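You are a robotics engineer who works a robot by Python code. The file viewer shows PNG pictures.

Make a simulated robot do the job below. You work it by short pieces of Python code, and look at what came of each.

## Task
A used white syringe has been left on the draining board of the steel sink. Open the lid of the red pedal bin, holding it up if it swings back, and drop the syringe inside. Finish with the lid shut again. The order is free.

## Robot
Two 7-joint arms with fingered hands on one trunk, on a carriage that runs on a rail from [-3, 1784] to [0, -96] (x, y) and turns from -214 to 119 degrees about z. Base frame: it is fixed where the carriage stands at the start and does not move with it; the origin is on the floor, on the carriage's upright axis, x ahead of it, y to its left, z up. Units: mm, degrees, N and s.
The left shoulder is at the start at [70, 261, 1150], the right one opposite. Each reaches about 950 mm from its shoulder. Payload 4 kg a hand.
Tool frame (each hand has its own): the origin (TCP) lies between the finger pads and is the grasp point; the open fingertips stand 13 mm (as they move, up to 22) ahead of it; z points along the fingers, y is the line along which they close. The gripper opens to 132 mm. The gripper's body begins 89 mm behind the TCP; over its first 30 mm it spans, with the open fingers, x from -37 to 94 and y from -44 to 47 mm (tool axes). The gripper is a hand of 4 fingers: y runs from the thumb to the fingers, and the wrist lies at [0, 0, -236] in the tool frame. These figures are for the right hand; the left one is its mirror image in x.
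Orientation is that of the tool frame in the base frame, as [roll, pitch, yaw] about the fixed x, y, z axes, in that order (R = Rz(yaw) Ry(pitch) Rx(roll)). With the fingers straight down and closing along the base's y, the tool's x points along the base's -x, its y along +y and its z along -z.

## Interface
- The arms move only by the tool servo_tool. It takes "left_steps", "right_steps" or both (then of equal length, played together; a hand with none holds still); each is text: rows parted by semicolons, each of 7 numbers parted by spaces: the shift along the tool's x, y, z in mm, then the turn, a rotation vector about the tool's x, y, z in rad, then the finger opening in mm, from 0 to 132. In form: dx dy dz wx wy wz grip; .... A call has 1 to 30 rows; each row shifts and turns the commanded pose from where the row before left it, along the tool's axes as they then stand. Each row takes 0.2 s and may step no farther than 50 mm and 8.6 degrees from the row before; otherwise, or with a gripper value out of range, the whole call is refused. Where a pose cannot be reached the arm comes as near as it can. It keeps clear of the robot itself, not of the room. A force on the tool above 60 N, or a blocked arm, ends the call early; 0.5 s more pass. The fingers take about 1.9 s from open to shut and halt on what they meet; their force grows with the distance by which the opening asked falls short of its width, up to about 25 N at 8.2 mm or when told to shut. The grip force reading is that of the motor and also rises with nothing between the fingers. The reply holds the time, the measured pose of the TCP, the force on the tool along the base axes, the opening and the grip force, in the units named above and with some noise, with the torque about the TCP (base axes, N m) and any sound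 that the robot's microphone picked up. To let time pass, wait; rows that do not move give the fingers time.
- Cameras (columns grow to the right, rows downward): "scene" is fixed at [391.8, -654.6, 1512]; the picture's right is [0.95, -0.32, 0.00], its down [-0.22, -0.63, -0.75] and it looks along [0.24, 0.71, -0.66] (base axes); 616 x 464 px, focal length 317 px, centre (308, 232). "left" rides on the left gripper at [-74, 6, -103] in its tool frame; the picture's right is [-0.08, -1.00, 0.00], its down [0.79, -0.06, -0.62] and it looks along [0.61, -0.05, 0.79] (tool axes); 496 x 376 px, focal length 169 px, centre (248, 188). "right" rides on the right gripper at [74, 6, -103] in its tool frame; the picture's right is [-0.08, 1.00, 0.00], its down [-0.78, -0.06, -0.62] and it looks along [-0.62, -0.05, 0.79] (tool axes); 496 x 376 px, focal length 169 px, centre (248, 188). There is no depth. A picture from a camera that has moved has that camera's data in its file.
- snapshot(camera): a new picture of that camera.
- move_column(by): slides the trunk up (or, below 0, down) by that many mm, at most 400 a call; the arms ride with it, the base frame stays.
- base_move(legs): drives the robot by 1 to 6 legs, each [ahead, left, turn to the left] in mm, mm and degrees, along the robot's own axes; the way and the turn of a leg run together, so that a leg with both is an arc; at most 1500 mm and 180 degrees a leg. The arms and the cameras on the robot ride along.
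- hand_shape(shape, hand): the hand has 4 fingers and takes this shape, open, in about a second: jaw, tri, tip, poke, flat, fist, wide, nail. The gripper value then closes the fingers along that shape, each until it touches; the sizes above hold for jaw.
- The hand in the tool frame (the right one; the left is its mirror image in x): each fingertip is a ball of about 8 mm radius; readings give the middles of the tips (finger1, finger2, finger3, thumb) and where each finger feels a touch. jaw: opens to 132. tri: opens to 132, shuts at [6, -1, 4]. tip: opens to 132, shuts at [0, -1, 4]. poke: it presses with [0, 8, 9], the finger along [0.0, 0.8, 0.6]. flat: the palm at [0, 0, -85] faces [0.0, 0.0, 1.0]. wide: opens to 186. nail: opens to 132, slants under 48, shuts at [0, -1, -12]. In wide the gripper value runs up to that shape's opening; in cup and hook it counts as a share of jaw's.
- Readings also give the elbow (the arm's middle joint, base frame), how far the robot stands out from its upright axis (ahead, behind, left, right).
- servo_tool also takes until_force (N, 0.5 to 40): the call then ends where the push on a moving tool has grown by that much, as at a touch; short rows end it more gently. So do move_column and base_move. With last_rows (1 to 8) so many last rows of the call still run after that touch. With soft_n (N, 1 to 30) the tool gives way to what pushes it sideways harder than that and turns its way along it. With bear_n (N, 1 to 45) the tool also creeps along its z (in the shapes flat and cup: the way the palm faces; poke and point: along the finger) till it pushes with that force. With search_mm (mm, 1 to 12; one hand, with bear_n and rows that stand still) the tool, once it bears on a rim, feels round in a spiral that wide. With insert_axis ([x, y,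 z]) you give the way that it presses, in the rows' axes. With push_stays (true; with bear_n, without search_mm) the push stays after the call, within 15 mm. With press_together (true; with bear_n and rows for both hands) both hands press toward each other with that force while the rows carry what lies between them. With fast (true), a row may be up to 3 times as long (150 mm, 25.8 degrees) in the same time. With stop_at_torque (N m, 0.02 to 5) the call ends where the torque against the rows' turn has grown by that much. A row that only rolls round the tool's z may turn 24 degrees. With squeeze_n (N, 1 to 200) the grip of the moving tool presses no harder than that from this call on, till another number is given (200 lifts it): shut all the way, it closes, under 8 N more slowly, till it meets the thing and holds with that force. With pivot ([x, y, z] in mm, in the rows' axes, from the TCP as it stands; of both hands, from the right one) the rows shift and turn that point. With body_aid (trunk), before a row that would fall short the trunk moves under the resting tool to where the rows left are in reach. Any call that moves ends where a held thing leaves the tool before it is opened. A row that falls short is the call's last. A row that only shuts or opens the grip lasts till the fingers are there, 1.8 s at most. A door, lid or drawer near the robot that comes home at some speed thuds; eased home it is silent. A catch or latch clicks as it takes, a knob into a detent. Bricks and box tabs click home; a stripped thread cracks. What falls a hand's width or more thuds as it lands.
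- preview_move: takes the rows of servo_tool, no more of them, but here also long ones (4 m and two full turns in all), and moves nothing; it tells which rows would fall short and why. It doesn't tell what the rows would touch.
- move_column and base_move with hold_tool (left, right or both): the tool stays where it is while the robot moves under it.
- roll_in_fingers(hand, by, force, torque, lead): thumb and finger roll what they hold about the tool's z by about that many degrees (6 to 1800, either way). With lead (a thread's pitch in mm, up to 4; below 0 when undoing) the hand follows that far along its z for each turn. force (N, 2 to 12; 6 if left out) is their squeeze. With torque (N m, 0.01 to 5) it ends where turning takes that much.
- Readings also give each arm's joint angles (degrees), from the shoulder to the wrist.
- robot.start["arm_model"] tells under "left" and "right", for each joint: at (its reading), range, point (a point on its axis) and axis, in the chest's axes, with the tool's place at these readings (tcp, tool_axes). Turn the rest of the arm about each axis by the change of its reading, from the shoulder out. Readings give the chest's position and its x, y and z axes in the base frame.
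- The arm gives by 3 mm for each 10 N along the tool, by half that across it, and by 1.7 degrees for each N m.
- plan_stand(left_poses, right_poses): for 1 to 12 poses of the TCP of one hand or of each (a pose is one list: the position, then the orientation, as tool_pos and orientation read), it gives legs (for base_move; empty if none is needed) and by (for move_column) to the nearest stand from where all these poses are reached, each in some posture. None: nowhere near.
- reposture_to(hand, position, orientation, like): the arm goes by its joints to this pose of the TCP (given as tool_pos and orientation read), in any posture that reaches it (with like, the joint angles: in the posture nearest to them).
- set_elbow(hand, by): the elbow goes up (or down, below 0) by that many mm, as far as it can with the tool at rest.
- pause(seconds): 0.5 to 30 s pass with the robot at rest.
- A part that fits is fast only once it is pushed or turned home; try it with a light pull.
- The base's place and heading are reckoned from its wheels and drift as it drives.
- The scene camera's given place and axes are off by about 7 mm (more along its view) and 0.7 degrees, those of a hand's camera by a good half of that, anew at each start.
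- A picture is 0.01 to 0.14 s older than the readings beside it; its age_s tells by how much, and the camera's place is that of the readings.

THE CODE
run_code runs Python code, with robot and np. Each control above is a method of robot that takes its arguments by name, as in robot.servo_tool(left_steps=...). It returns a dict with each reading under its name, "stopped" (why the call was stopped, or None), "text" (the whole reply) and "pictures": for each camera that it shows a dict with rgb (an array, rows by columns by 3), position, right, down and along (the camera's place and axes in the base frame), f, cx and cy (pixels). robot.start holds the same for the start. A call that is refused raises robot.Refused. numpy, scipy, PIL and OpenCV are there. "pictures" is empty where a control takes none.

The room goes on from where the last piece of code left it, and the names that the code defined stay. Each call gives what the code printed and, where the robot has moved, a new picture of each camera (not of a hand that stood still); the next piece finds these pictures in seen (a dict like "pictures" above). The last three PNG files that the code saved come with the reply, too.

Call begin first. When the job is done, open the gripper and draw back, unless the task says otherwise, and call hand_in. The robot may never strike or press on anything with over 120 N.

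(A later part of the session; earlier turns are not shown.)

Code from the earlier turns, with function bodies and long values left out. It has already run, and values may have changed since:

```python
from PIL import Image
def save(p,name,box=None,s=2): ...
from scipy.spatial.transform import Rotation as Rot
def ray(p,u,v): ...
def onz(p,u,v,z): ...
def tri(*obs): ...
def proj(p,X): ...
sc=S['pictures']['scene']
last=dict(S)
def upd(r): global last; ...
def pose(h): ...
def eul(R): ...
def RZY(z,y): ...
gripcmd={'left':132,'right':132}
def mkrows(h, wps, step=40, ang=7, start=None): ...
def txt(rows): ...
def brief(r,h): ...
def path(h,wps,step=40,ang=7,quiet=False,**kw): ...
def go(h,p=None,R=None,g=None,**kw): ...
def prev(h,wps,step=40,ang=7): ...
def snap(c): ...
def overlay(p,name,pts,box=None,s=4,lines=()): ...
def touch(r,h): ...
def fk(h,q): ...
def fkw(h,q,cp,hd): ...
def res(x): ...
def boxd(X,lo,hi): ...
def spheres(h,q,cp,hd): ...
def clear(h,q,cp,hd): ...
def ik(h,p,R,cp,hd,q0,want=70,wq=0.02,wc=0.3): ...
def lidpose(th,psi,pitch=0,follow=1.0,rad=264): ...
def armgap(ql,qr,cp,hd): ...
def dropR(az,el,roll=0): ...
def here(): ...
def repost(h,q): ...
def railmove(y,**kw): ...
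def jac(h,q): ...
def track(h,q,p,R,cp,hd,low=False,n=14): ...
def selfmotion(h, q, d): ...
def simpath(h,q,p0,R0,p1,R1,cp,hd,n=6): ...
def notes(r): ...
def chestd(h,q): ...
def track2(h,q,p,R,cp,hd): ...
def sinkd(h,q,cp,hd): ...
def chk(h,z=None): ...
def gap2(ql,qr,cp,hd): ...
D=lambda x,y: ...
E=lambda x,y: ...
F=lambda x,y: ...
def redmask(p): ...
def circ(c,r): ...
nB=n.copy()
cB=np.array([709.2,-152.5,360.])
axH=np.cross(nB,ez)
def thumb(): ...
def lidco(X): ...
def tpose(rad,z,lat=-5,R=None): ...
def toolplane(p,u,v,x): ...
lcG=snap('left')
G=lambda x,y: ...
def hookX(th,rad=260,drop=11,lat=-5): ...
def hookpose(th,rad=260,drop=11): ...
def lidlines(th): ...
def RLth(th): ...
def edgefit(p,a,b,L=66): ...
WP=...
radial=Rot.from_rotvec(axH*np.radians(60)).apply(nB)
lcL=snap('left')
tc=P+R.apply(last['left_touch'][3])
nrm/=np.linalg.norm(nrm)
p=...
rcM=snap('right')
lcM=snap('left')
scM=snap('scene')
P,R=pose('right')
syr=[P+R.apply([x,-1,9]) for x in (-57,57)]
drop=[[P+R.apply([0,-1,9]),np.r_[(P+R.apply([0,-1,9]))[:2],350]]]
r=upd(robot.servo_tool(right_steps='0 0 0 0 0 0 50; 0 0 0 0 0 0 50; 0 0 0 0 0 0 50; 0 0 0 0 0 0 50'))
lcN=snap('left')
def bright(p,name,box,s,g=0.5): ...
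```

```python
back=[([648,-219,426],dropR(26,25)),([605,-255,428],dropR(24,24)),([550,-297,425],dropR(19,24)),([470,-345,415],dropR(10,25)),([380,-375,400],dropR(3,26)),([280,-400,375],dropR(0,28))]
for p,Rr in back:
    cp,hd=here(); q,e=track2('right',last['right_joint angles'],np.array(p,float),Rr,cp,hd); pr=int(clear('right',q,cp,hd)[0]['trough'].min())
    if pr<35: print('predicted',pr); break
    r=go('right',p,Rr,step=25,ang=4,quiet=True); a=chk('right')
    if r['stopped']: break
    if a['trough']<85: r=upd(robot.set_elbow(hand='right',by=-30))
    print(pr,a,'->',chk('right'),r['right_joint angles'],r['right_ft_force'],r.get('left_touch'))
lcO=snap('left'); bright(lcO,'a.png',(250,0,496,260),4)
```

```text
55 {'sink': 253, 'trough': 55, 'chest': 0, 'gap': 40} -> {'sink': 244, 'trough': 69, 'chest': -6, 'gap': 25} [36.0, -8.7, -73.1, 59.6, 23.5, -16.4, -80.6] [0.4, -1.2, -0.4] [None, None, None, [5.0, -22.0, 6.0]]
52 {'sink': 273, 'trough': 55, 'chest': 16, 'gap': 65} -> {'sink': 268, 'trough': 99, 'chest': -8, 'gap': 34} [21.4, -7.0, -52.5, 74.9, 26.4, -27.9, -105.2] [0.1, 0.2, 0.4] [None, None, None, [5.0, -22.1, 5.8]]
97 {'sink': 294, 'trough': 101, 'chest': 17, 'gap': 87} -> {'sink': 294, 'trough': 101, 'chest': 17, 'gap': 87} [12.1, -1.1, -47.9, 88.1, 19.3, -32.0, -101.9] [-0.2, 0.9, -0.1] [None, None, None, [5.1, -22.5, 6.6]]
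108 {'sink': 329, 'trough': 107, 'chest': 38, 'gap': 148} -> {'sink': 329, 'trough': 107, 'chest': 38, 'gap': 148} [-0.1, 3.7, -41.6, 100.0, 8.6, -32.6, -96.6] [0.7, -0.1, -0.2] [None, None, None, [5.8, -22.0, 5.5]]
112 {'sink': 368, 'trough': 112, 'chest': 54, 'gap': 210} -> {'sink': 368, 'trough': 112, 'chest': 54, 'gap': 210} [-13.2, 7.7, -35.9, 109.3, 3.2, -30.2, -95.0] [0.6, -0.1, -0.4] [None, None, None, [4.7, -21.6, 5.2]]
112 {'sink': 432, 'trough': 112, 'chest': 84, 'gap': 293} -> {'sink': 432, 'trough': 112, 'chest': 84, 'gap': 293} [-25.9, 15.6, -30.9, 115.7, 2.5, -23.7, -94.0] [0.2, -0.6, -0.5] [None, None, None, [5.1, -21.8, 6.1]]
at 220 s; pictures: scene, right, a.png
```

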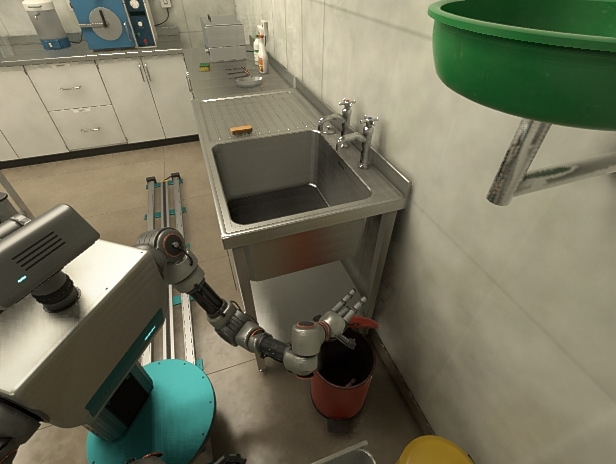

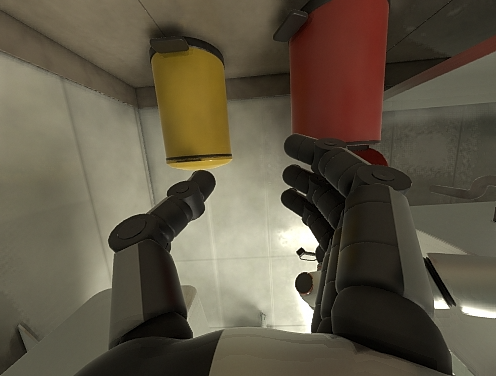

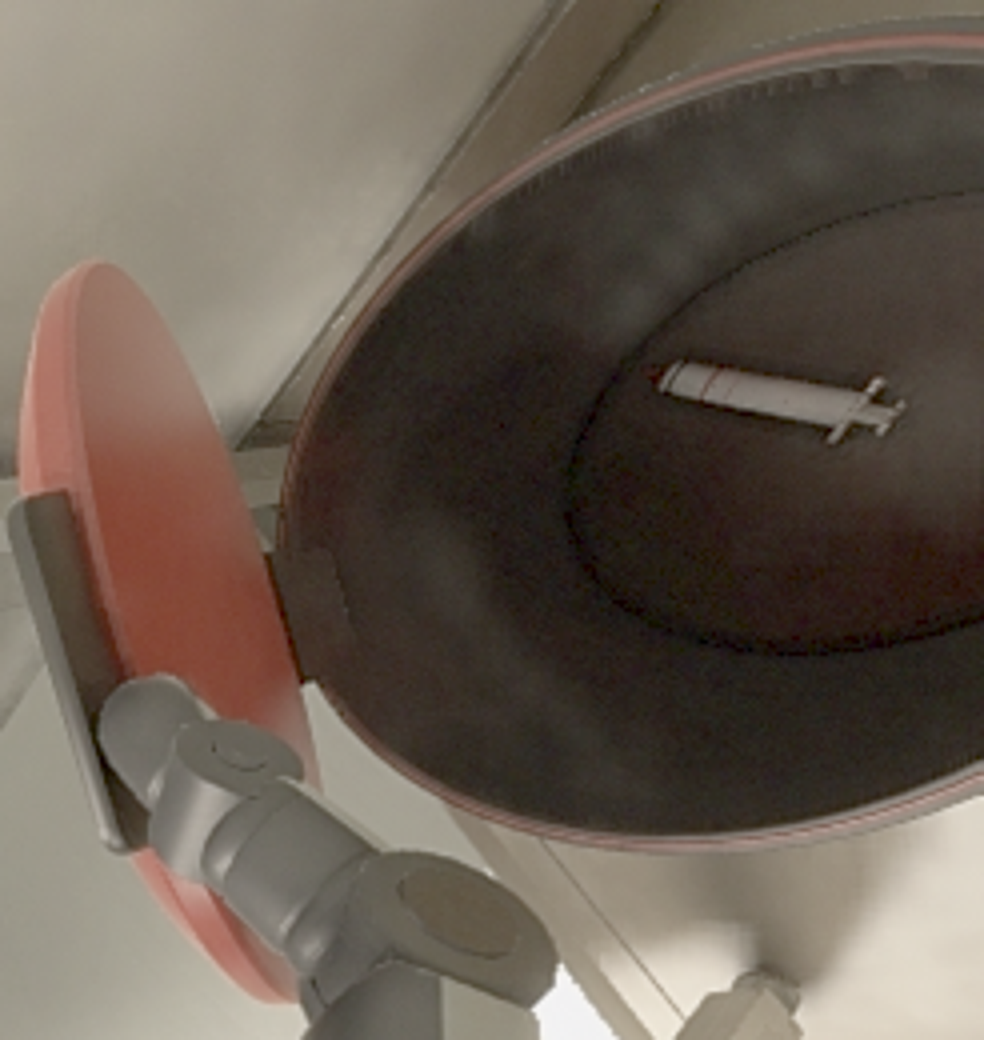

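```python
gripcmd['left']=38
radf=lambda t:np.interp(t,[0,12,38,61],[261,260,255.5,252])
for seg in (np.linspace(58,40,7),np.linspace(37,10,10)):
    r=path('left',[(*hookpose(t,radf(t)),None) for t in seg],step=10); touch(r,'left'); print(chk('left'),gap2(last['left_joint angles'],last['right_joint angles'],*here()))
    if r['stopped']: break
overlay(snap('left'),'a.png',[thumb()],(160,80,380,280),5,lines=lidlines(10))
```

```text
left t 223.1 stopped None pos [686.0, -214.5, 539.0] ori [121.1, -0.2, 110.8] F [0.1, -0.4, 0.0] w 39.2 gf 0.0 elb [322.3, -29.3, 545.6] J [20.7, -1.7, -26.1, 87.1, -50.7, -93.5, 72.7]
    ["left joints allow a turn about the tool's z of: [330.0, -50.0]"]
   w 39.2 gf 0.0 tips [[-22.8, 101.7, -12.3], [-0.4, 27.1, 5.2], [22.8, 99.1, -8.8], [-0.2, -28.0, 2.7]] touch [None, None, None, [4.4, -20.1, 2.7]]
{'sink': 43, 'trough': 147, 'chest': 19, 'gap': 233} 177
left t 227.6 stopped None pos [667.2, -267.2, 420.0] ori [118.3, 0.1, 103.3] F [0.2, -0.9, -0.3] w 37.8 gf 0.0 elb [302.8, -23.5, 538.9] J [18.0, -2.7, -32.4, 67.5, -54.9, -78.4, 90.6]
    ["left joints allow a turn about the tool's z of: [330.0, -70.0]"]
   w 37.8 gf 0.0 tips [[-22.8, 101.7, -12.3], [-0.4, 27.1, 5.2], [22.8, 99.1, -8.8], [0.5, -27.9, 3.6]] touch [None, None, None, [1.0, -20.8, -2.9]]
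{'sink': 54, 'trough': 172, 'chest': 13, 'gap': 153} 75
at 228 s; pictures: scene, left, a.png
```

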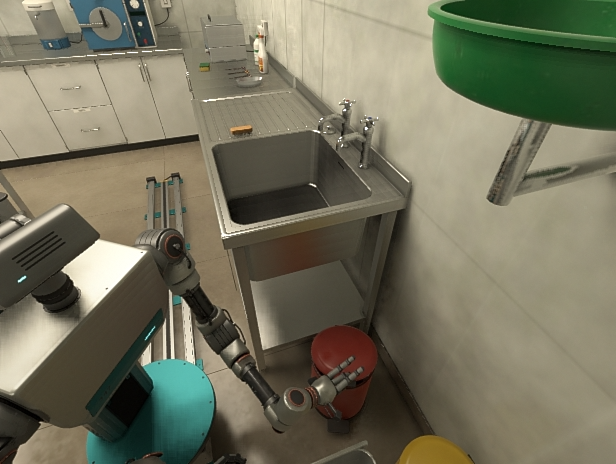

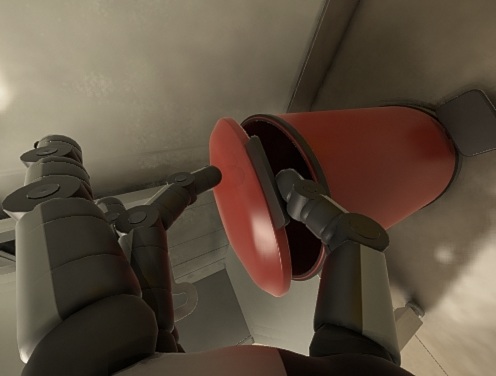

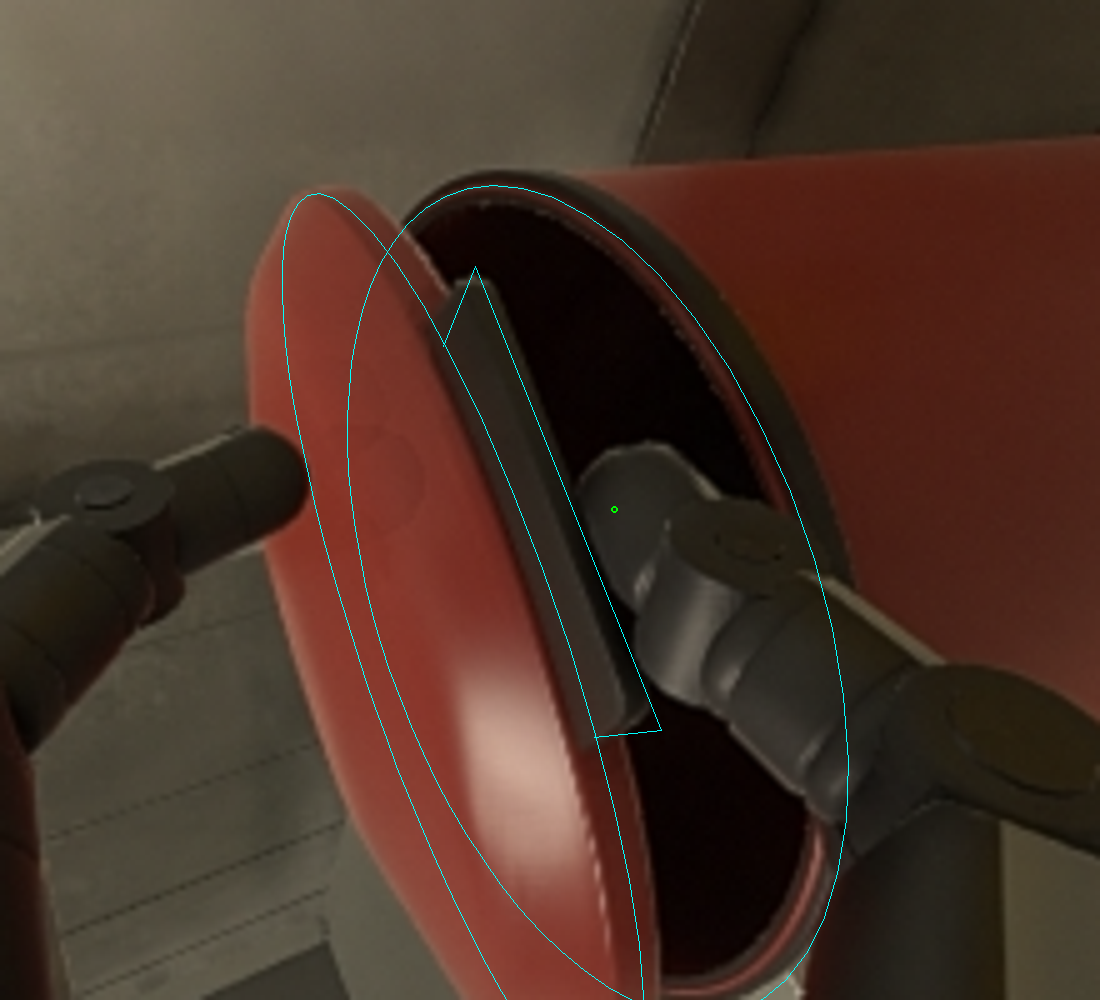

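```python
r=path('left',[(*hookpose(t,261.5),None) for t in (7,4,2,0)]+[(tpose(133,339),RLth(0),None)],step=2.5,until_force=4); touch(r,'left'); print(lidco(thumb()))
lcP=snap('left')
if not r['stopped']:
    r=go('left',tpose(168,340),RLth(0),step=6); touch(r,'left'); print(lidco(thumb()),chk('left'),gap2(last['left_joint angles'],last['right_joint angles'],*here()))
lcQ=snap('left')
im=np.hstack([lcG['rgb'][100:310,170:330],lcQ['rgb'][100:310,170:330]])
Image.fromarray(im.astype(np.uint8)).resize((320*5,210*5),Image.BICUBIC).save('a.png')
```

```text
left t 232.9 stopped None pos [663.6, -272.0, 365.0] ori [116.8, -0.2, 102.3] F [-0.8, 0.5, 0.4] w 38.0 gf 0.2 elb [302.1, -30.3, 540.3] J [18.7, -3.2, -34.7, 55.9, -57.9, -73.7, 100.6]
    ["left joints allow a turn about the tool's z of: [330.0, -70.0]"]
   w 38.0 gf 0.2 tips [[-22.8, 101.7, -12.3], [-0.4, 27.1, 5.2], [22.8, 99.1, -8.8], [0.2, -28.1, 2.7]] touch None
[133.   -4.2 337.4]
left t 234.4 stopped None pos [648.9, -304.6, 368.3] ori [116.7, -0.2, 101.9] F [0.1, 0.0, -0.5] w 39.2 gf 0.1 elb [297.9, -53.0, 551.1] J [21.1, -6.7, -35.8, 51.1, -58.9, -74.5, 102.2]
    ["left joints allow a turn about the tool's z of: [330.0, -40.0]"]
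   w 39.2 gf 0.1 tips [[-22.8, 101.7, -12.3], [-0.4, 27.1, 5.2], [22.8, 99.1, -8.8], [0.2, -29.0, 2.3]] touch None
[168.6  -5.4 340.6] {'sink': 70, 'trough': 176, 'chest': -2, 'gap': 127} 44
at 234 s; pictures: scene, left, a.png
```

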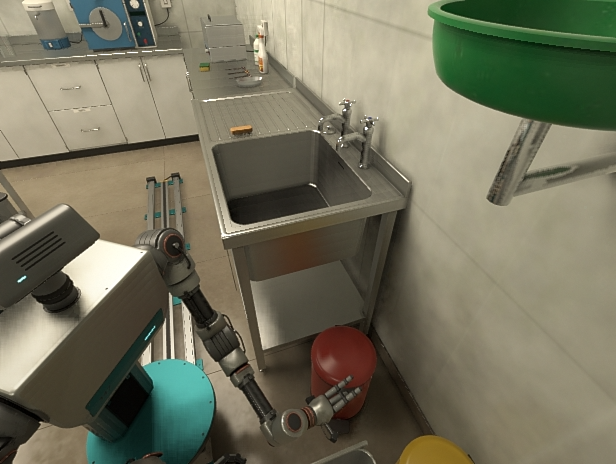

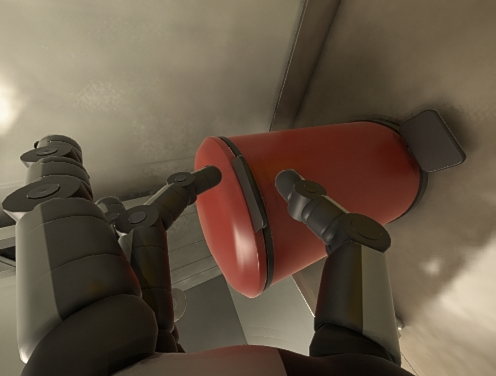

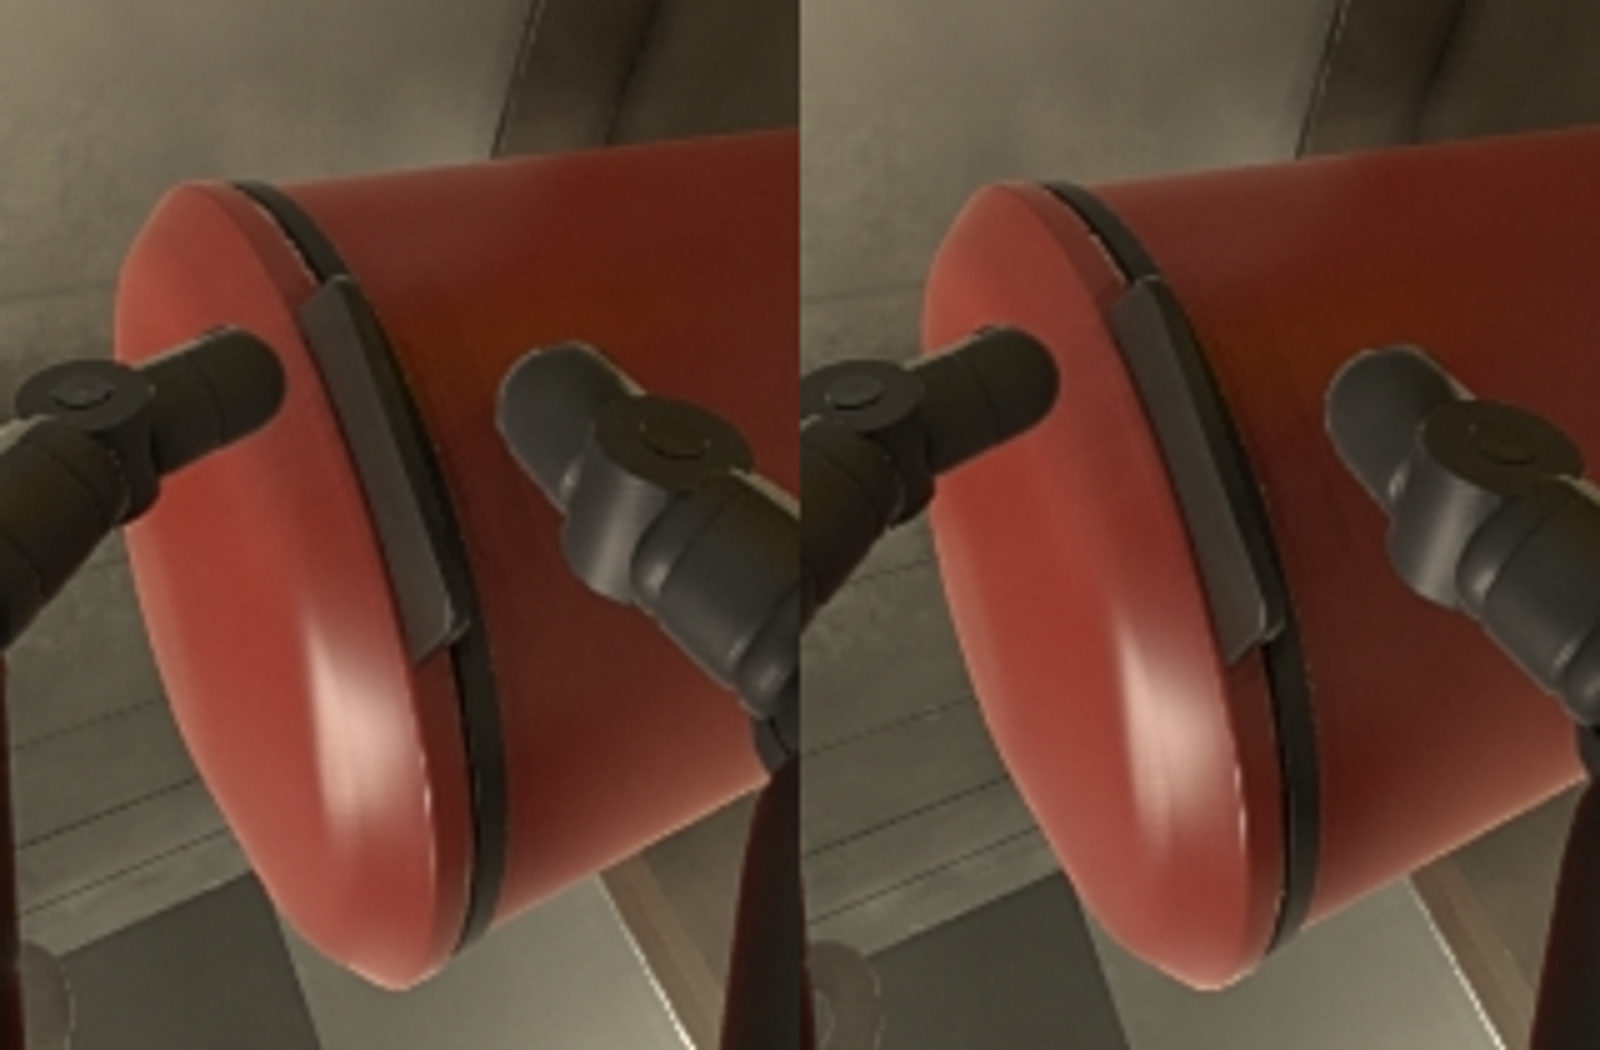

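```python
cp,hd=here(); q=np.array(last['left_joint angles']); W=[(tpose(175,420),RLth(0)),(np.array([610,-280,520.]),dropR(8,28,90)),(np.array([560,-260,580.]),dropR(3,28,90))]; ok=True
for p,Rr in W:
    q,e=track2('left',q,p,Rr,cp,hd); s,g=sinkd('left',q,cp,hd),gap2(q,last['right_joint angles'],cp,hd); print(p,round(e),s,g); ok&=(s>35 and g>25)
if ok:
    r=path('left',[(p,Rr,None) for p,Rr in W],step=20); print(chk('left'))
    r=upd(robot.hand_shape(shape='jaw',hand='left'))
    r=upd(robot.servo_tool(left_steps='0 0 0 0 0 0 132',right_steps='0 0 0 0 0 0 132')); brief(r,'left'); brief(r,'right')
    r=upd(robot.pause(seconds=1))
fin=snap('scene')
im=np.hstack([sc['rgb'][40:464,180:490],fin['rgb'][40:464,180:490]])
Image.fromarray(im.astype(np.uint8)).resize((int(620*2.6),int(424*2.6)),Image.BICUBIC).save('a.png')
```

```text
[ 647.  -310.5  447.6] 0 64 48
[ 610. -280.  520.] 0 60 95
[ 560. -260.  580.] 0 69 141
left t 237.7 stopped None pos [558.4, -256.8, 581.9] ori [118.3, 0.6, 92.9] F [0.4, 0.0, 0.6] w 39.2 gf 0.1 elb [250.7, 1.7, 524.6] J [9.3, -3.7, -39.2, 107.3, -56.7, -93.8, 62.1]
    ["left joints allow a turn about the tool's z of: [250.0, -20.0]"]
{'sink': 81, 'trough': 160, 'chest': 9, 'gap': 152}
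left t 239.9 stopped None pos [558.6, -257.0, 581.7] ori [118.3, 0.6, 93.0] F [0.8, 0.1, -0.1] w 131.4 gf 0.0 elb [250.7, 1.7, 524.6] J [9.3, -3.7, -39.2, 107.2, -56.8, -93.8, 62.1]
    ["left joints allow a turn about the tool's z of: [250.0, -20.0]", "right joints allow a turn about the tool's z of: [80.0, -210.0]"]
right t 239.9 stopped None pos [279.2, -399.2, 375.1] ori [-179.8, 62.2, -179.7] F [0.4, -0.7, -0.2] w 131.2 gf 0.0 elb [-253.1, -327.9, 546.8] J [-25.8, 15.6, -30.9, 115.6, 2.5, -23.6, -94.0]
    ["left joints allow a turn about the tool's z of: [250.0, -20.0]", "right joints allow a turn about the tool's z of: [80.0, -210.0]"]
at 241 s; pictures: scene, right, left, a.png
```

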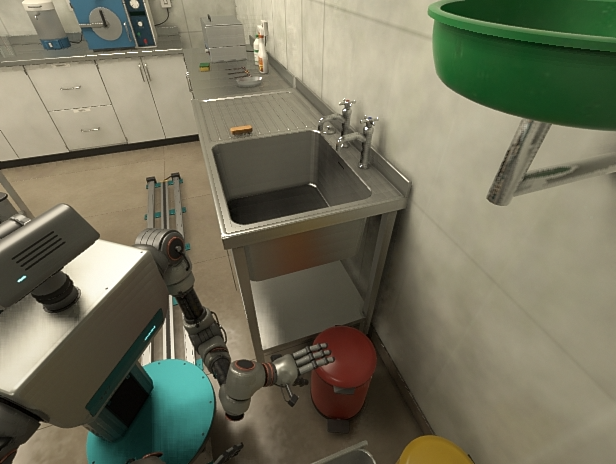

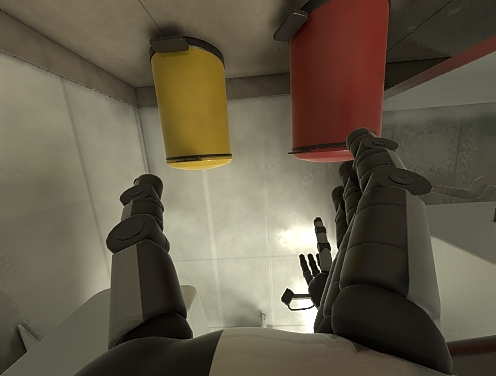

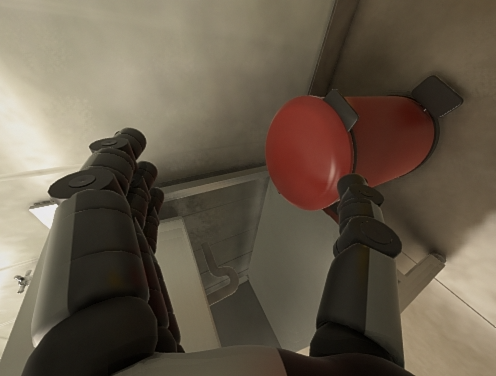

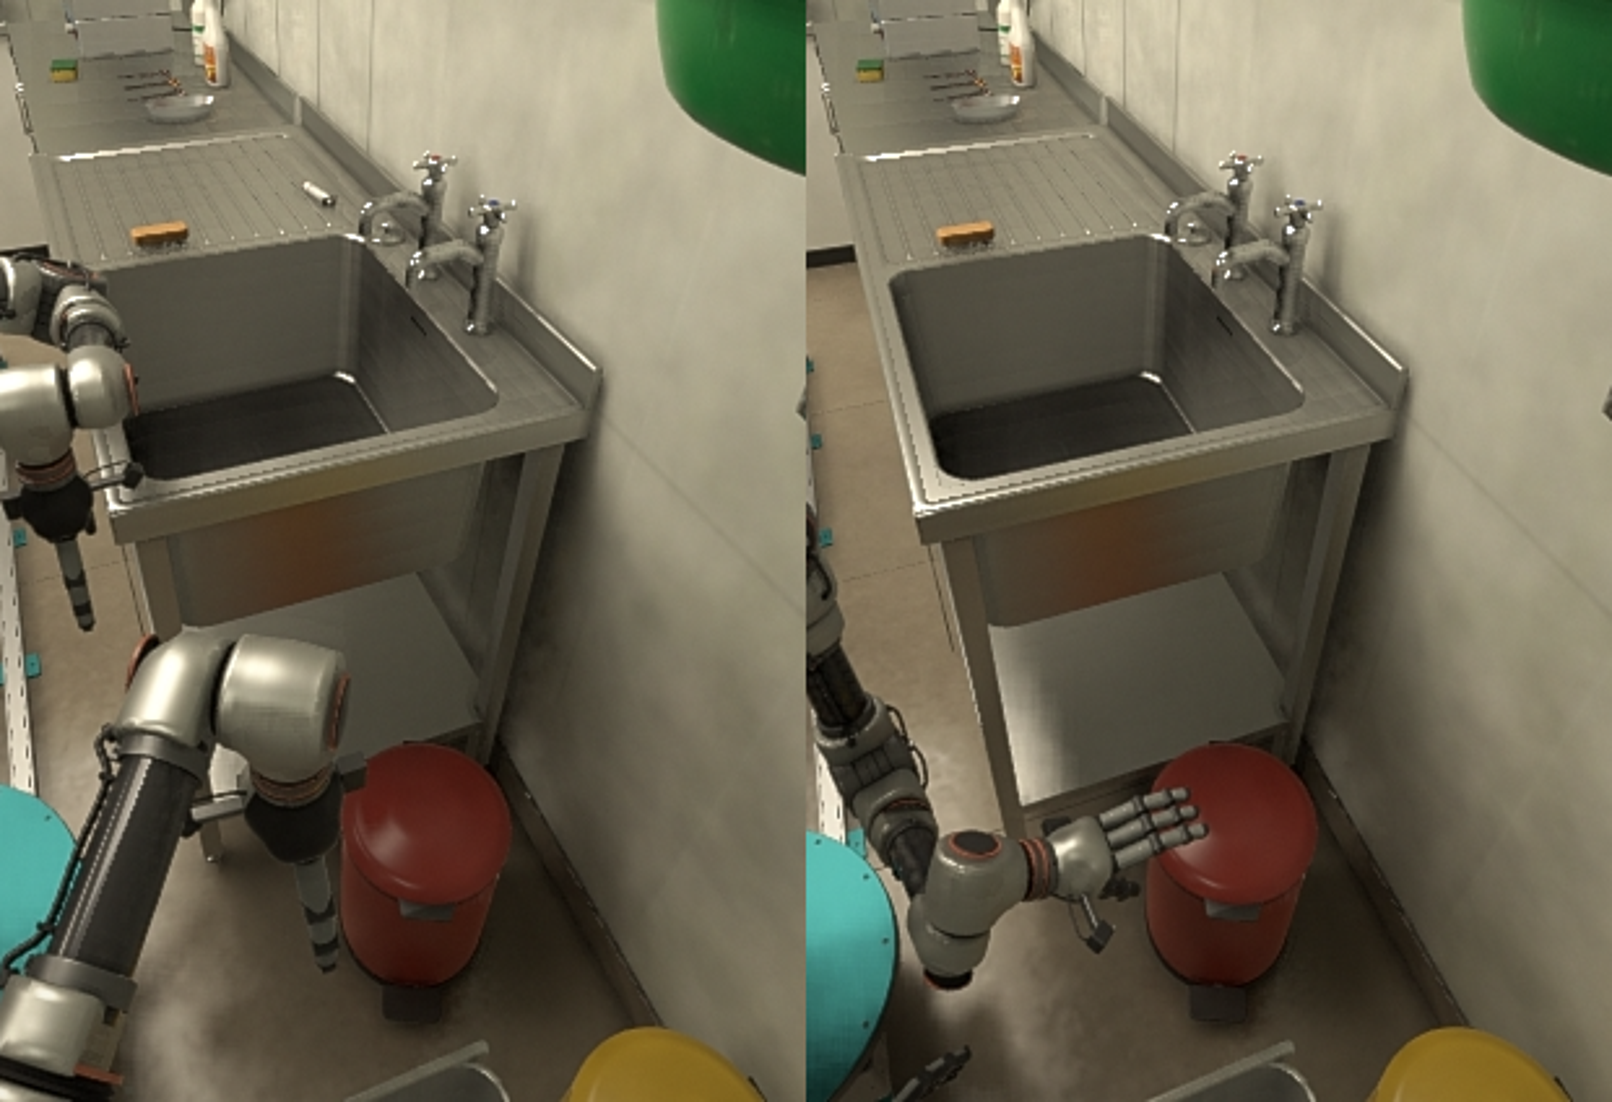

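Request:
hand_in()

```text
Handed in.
```

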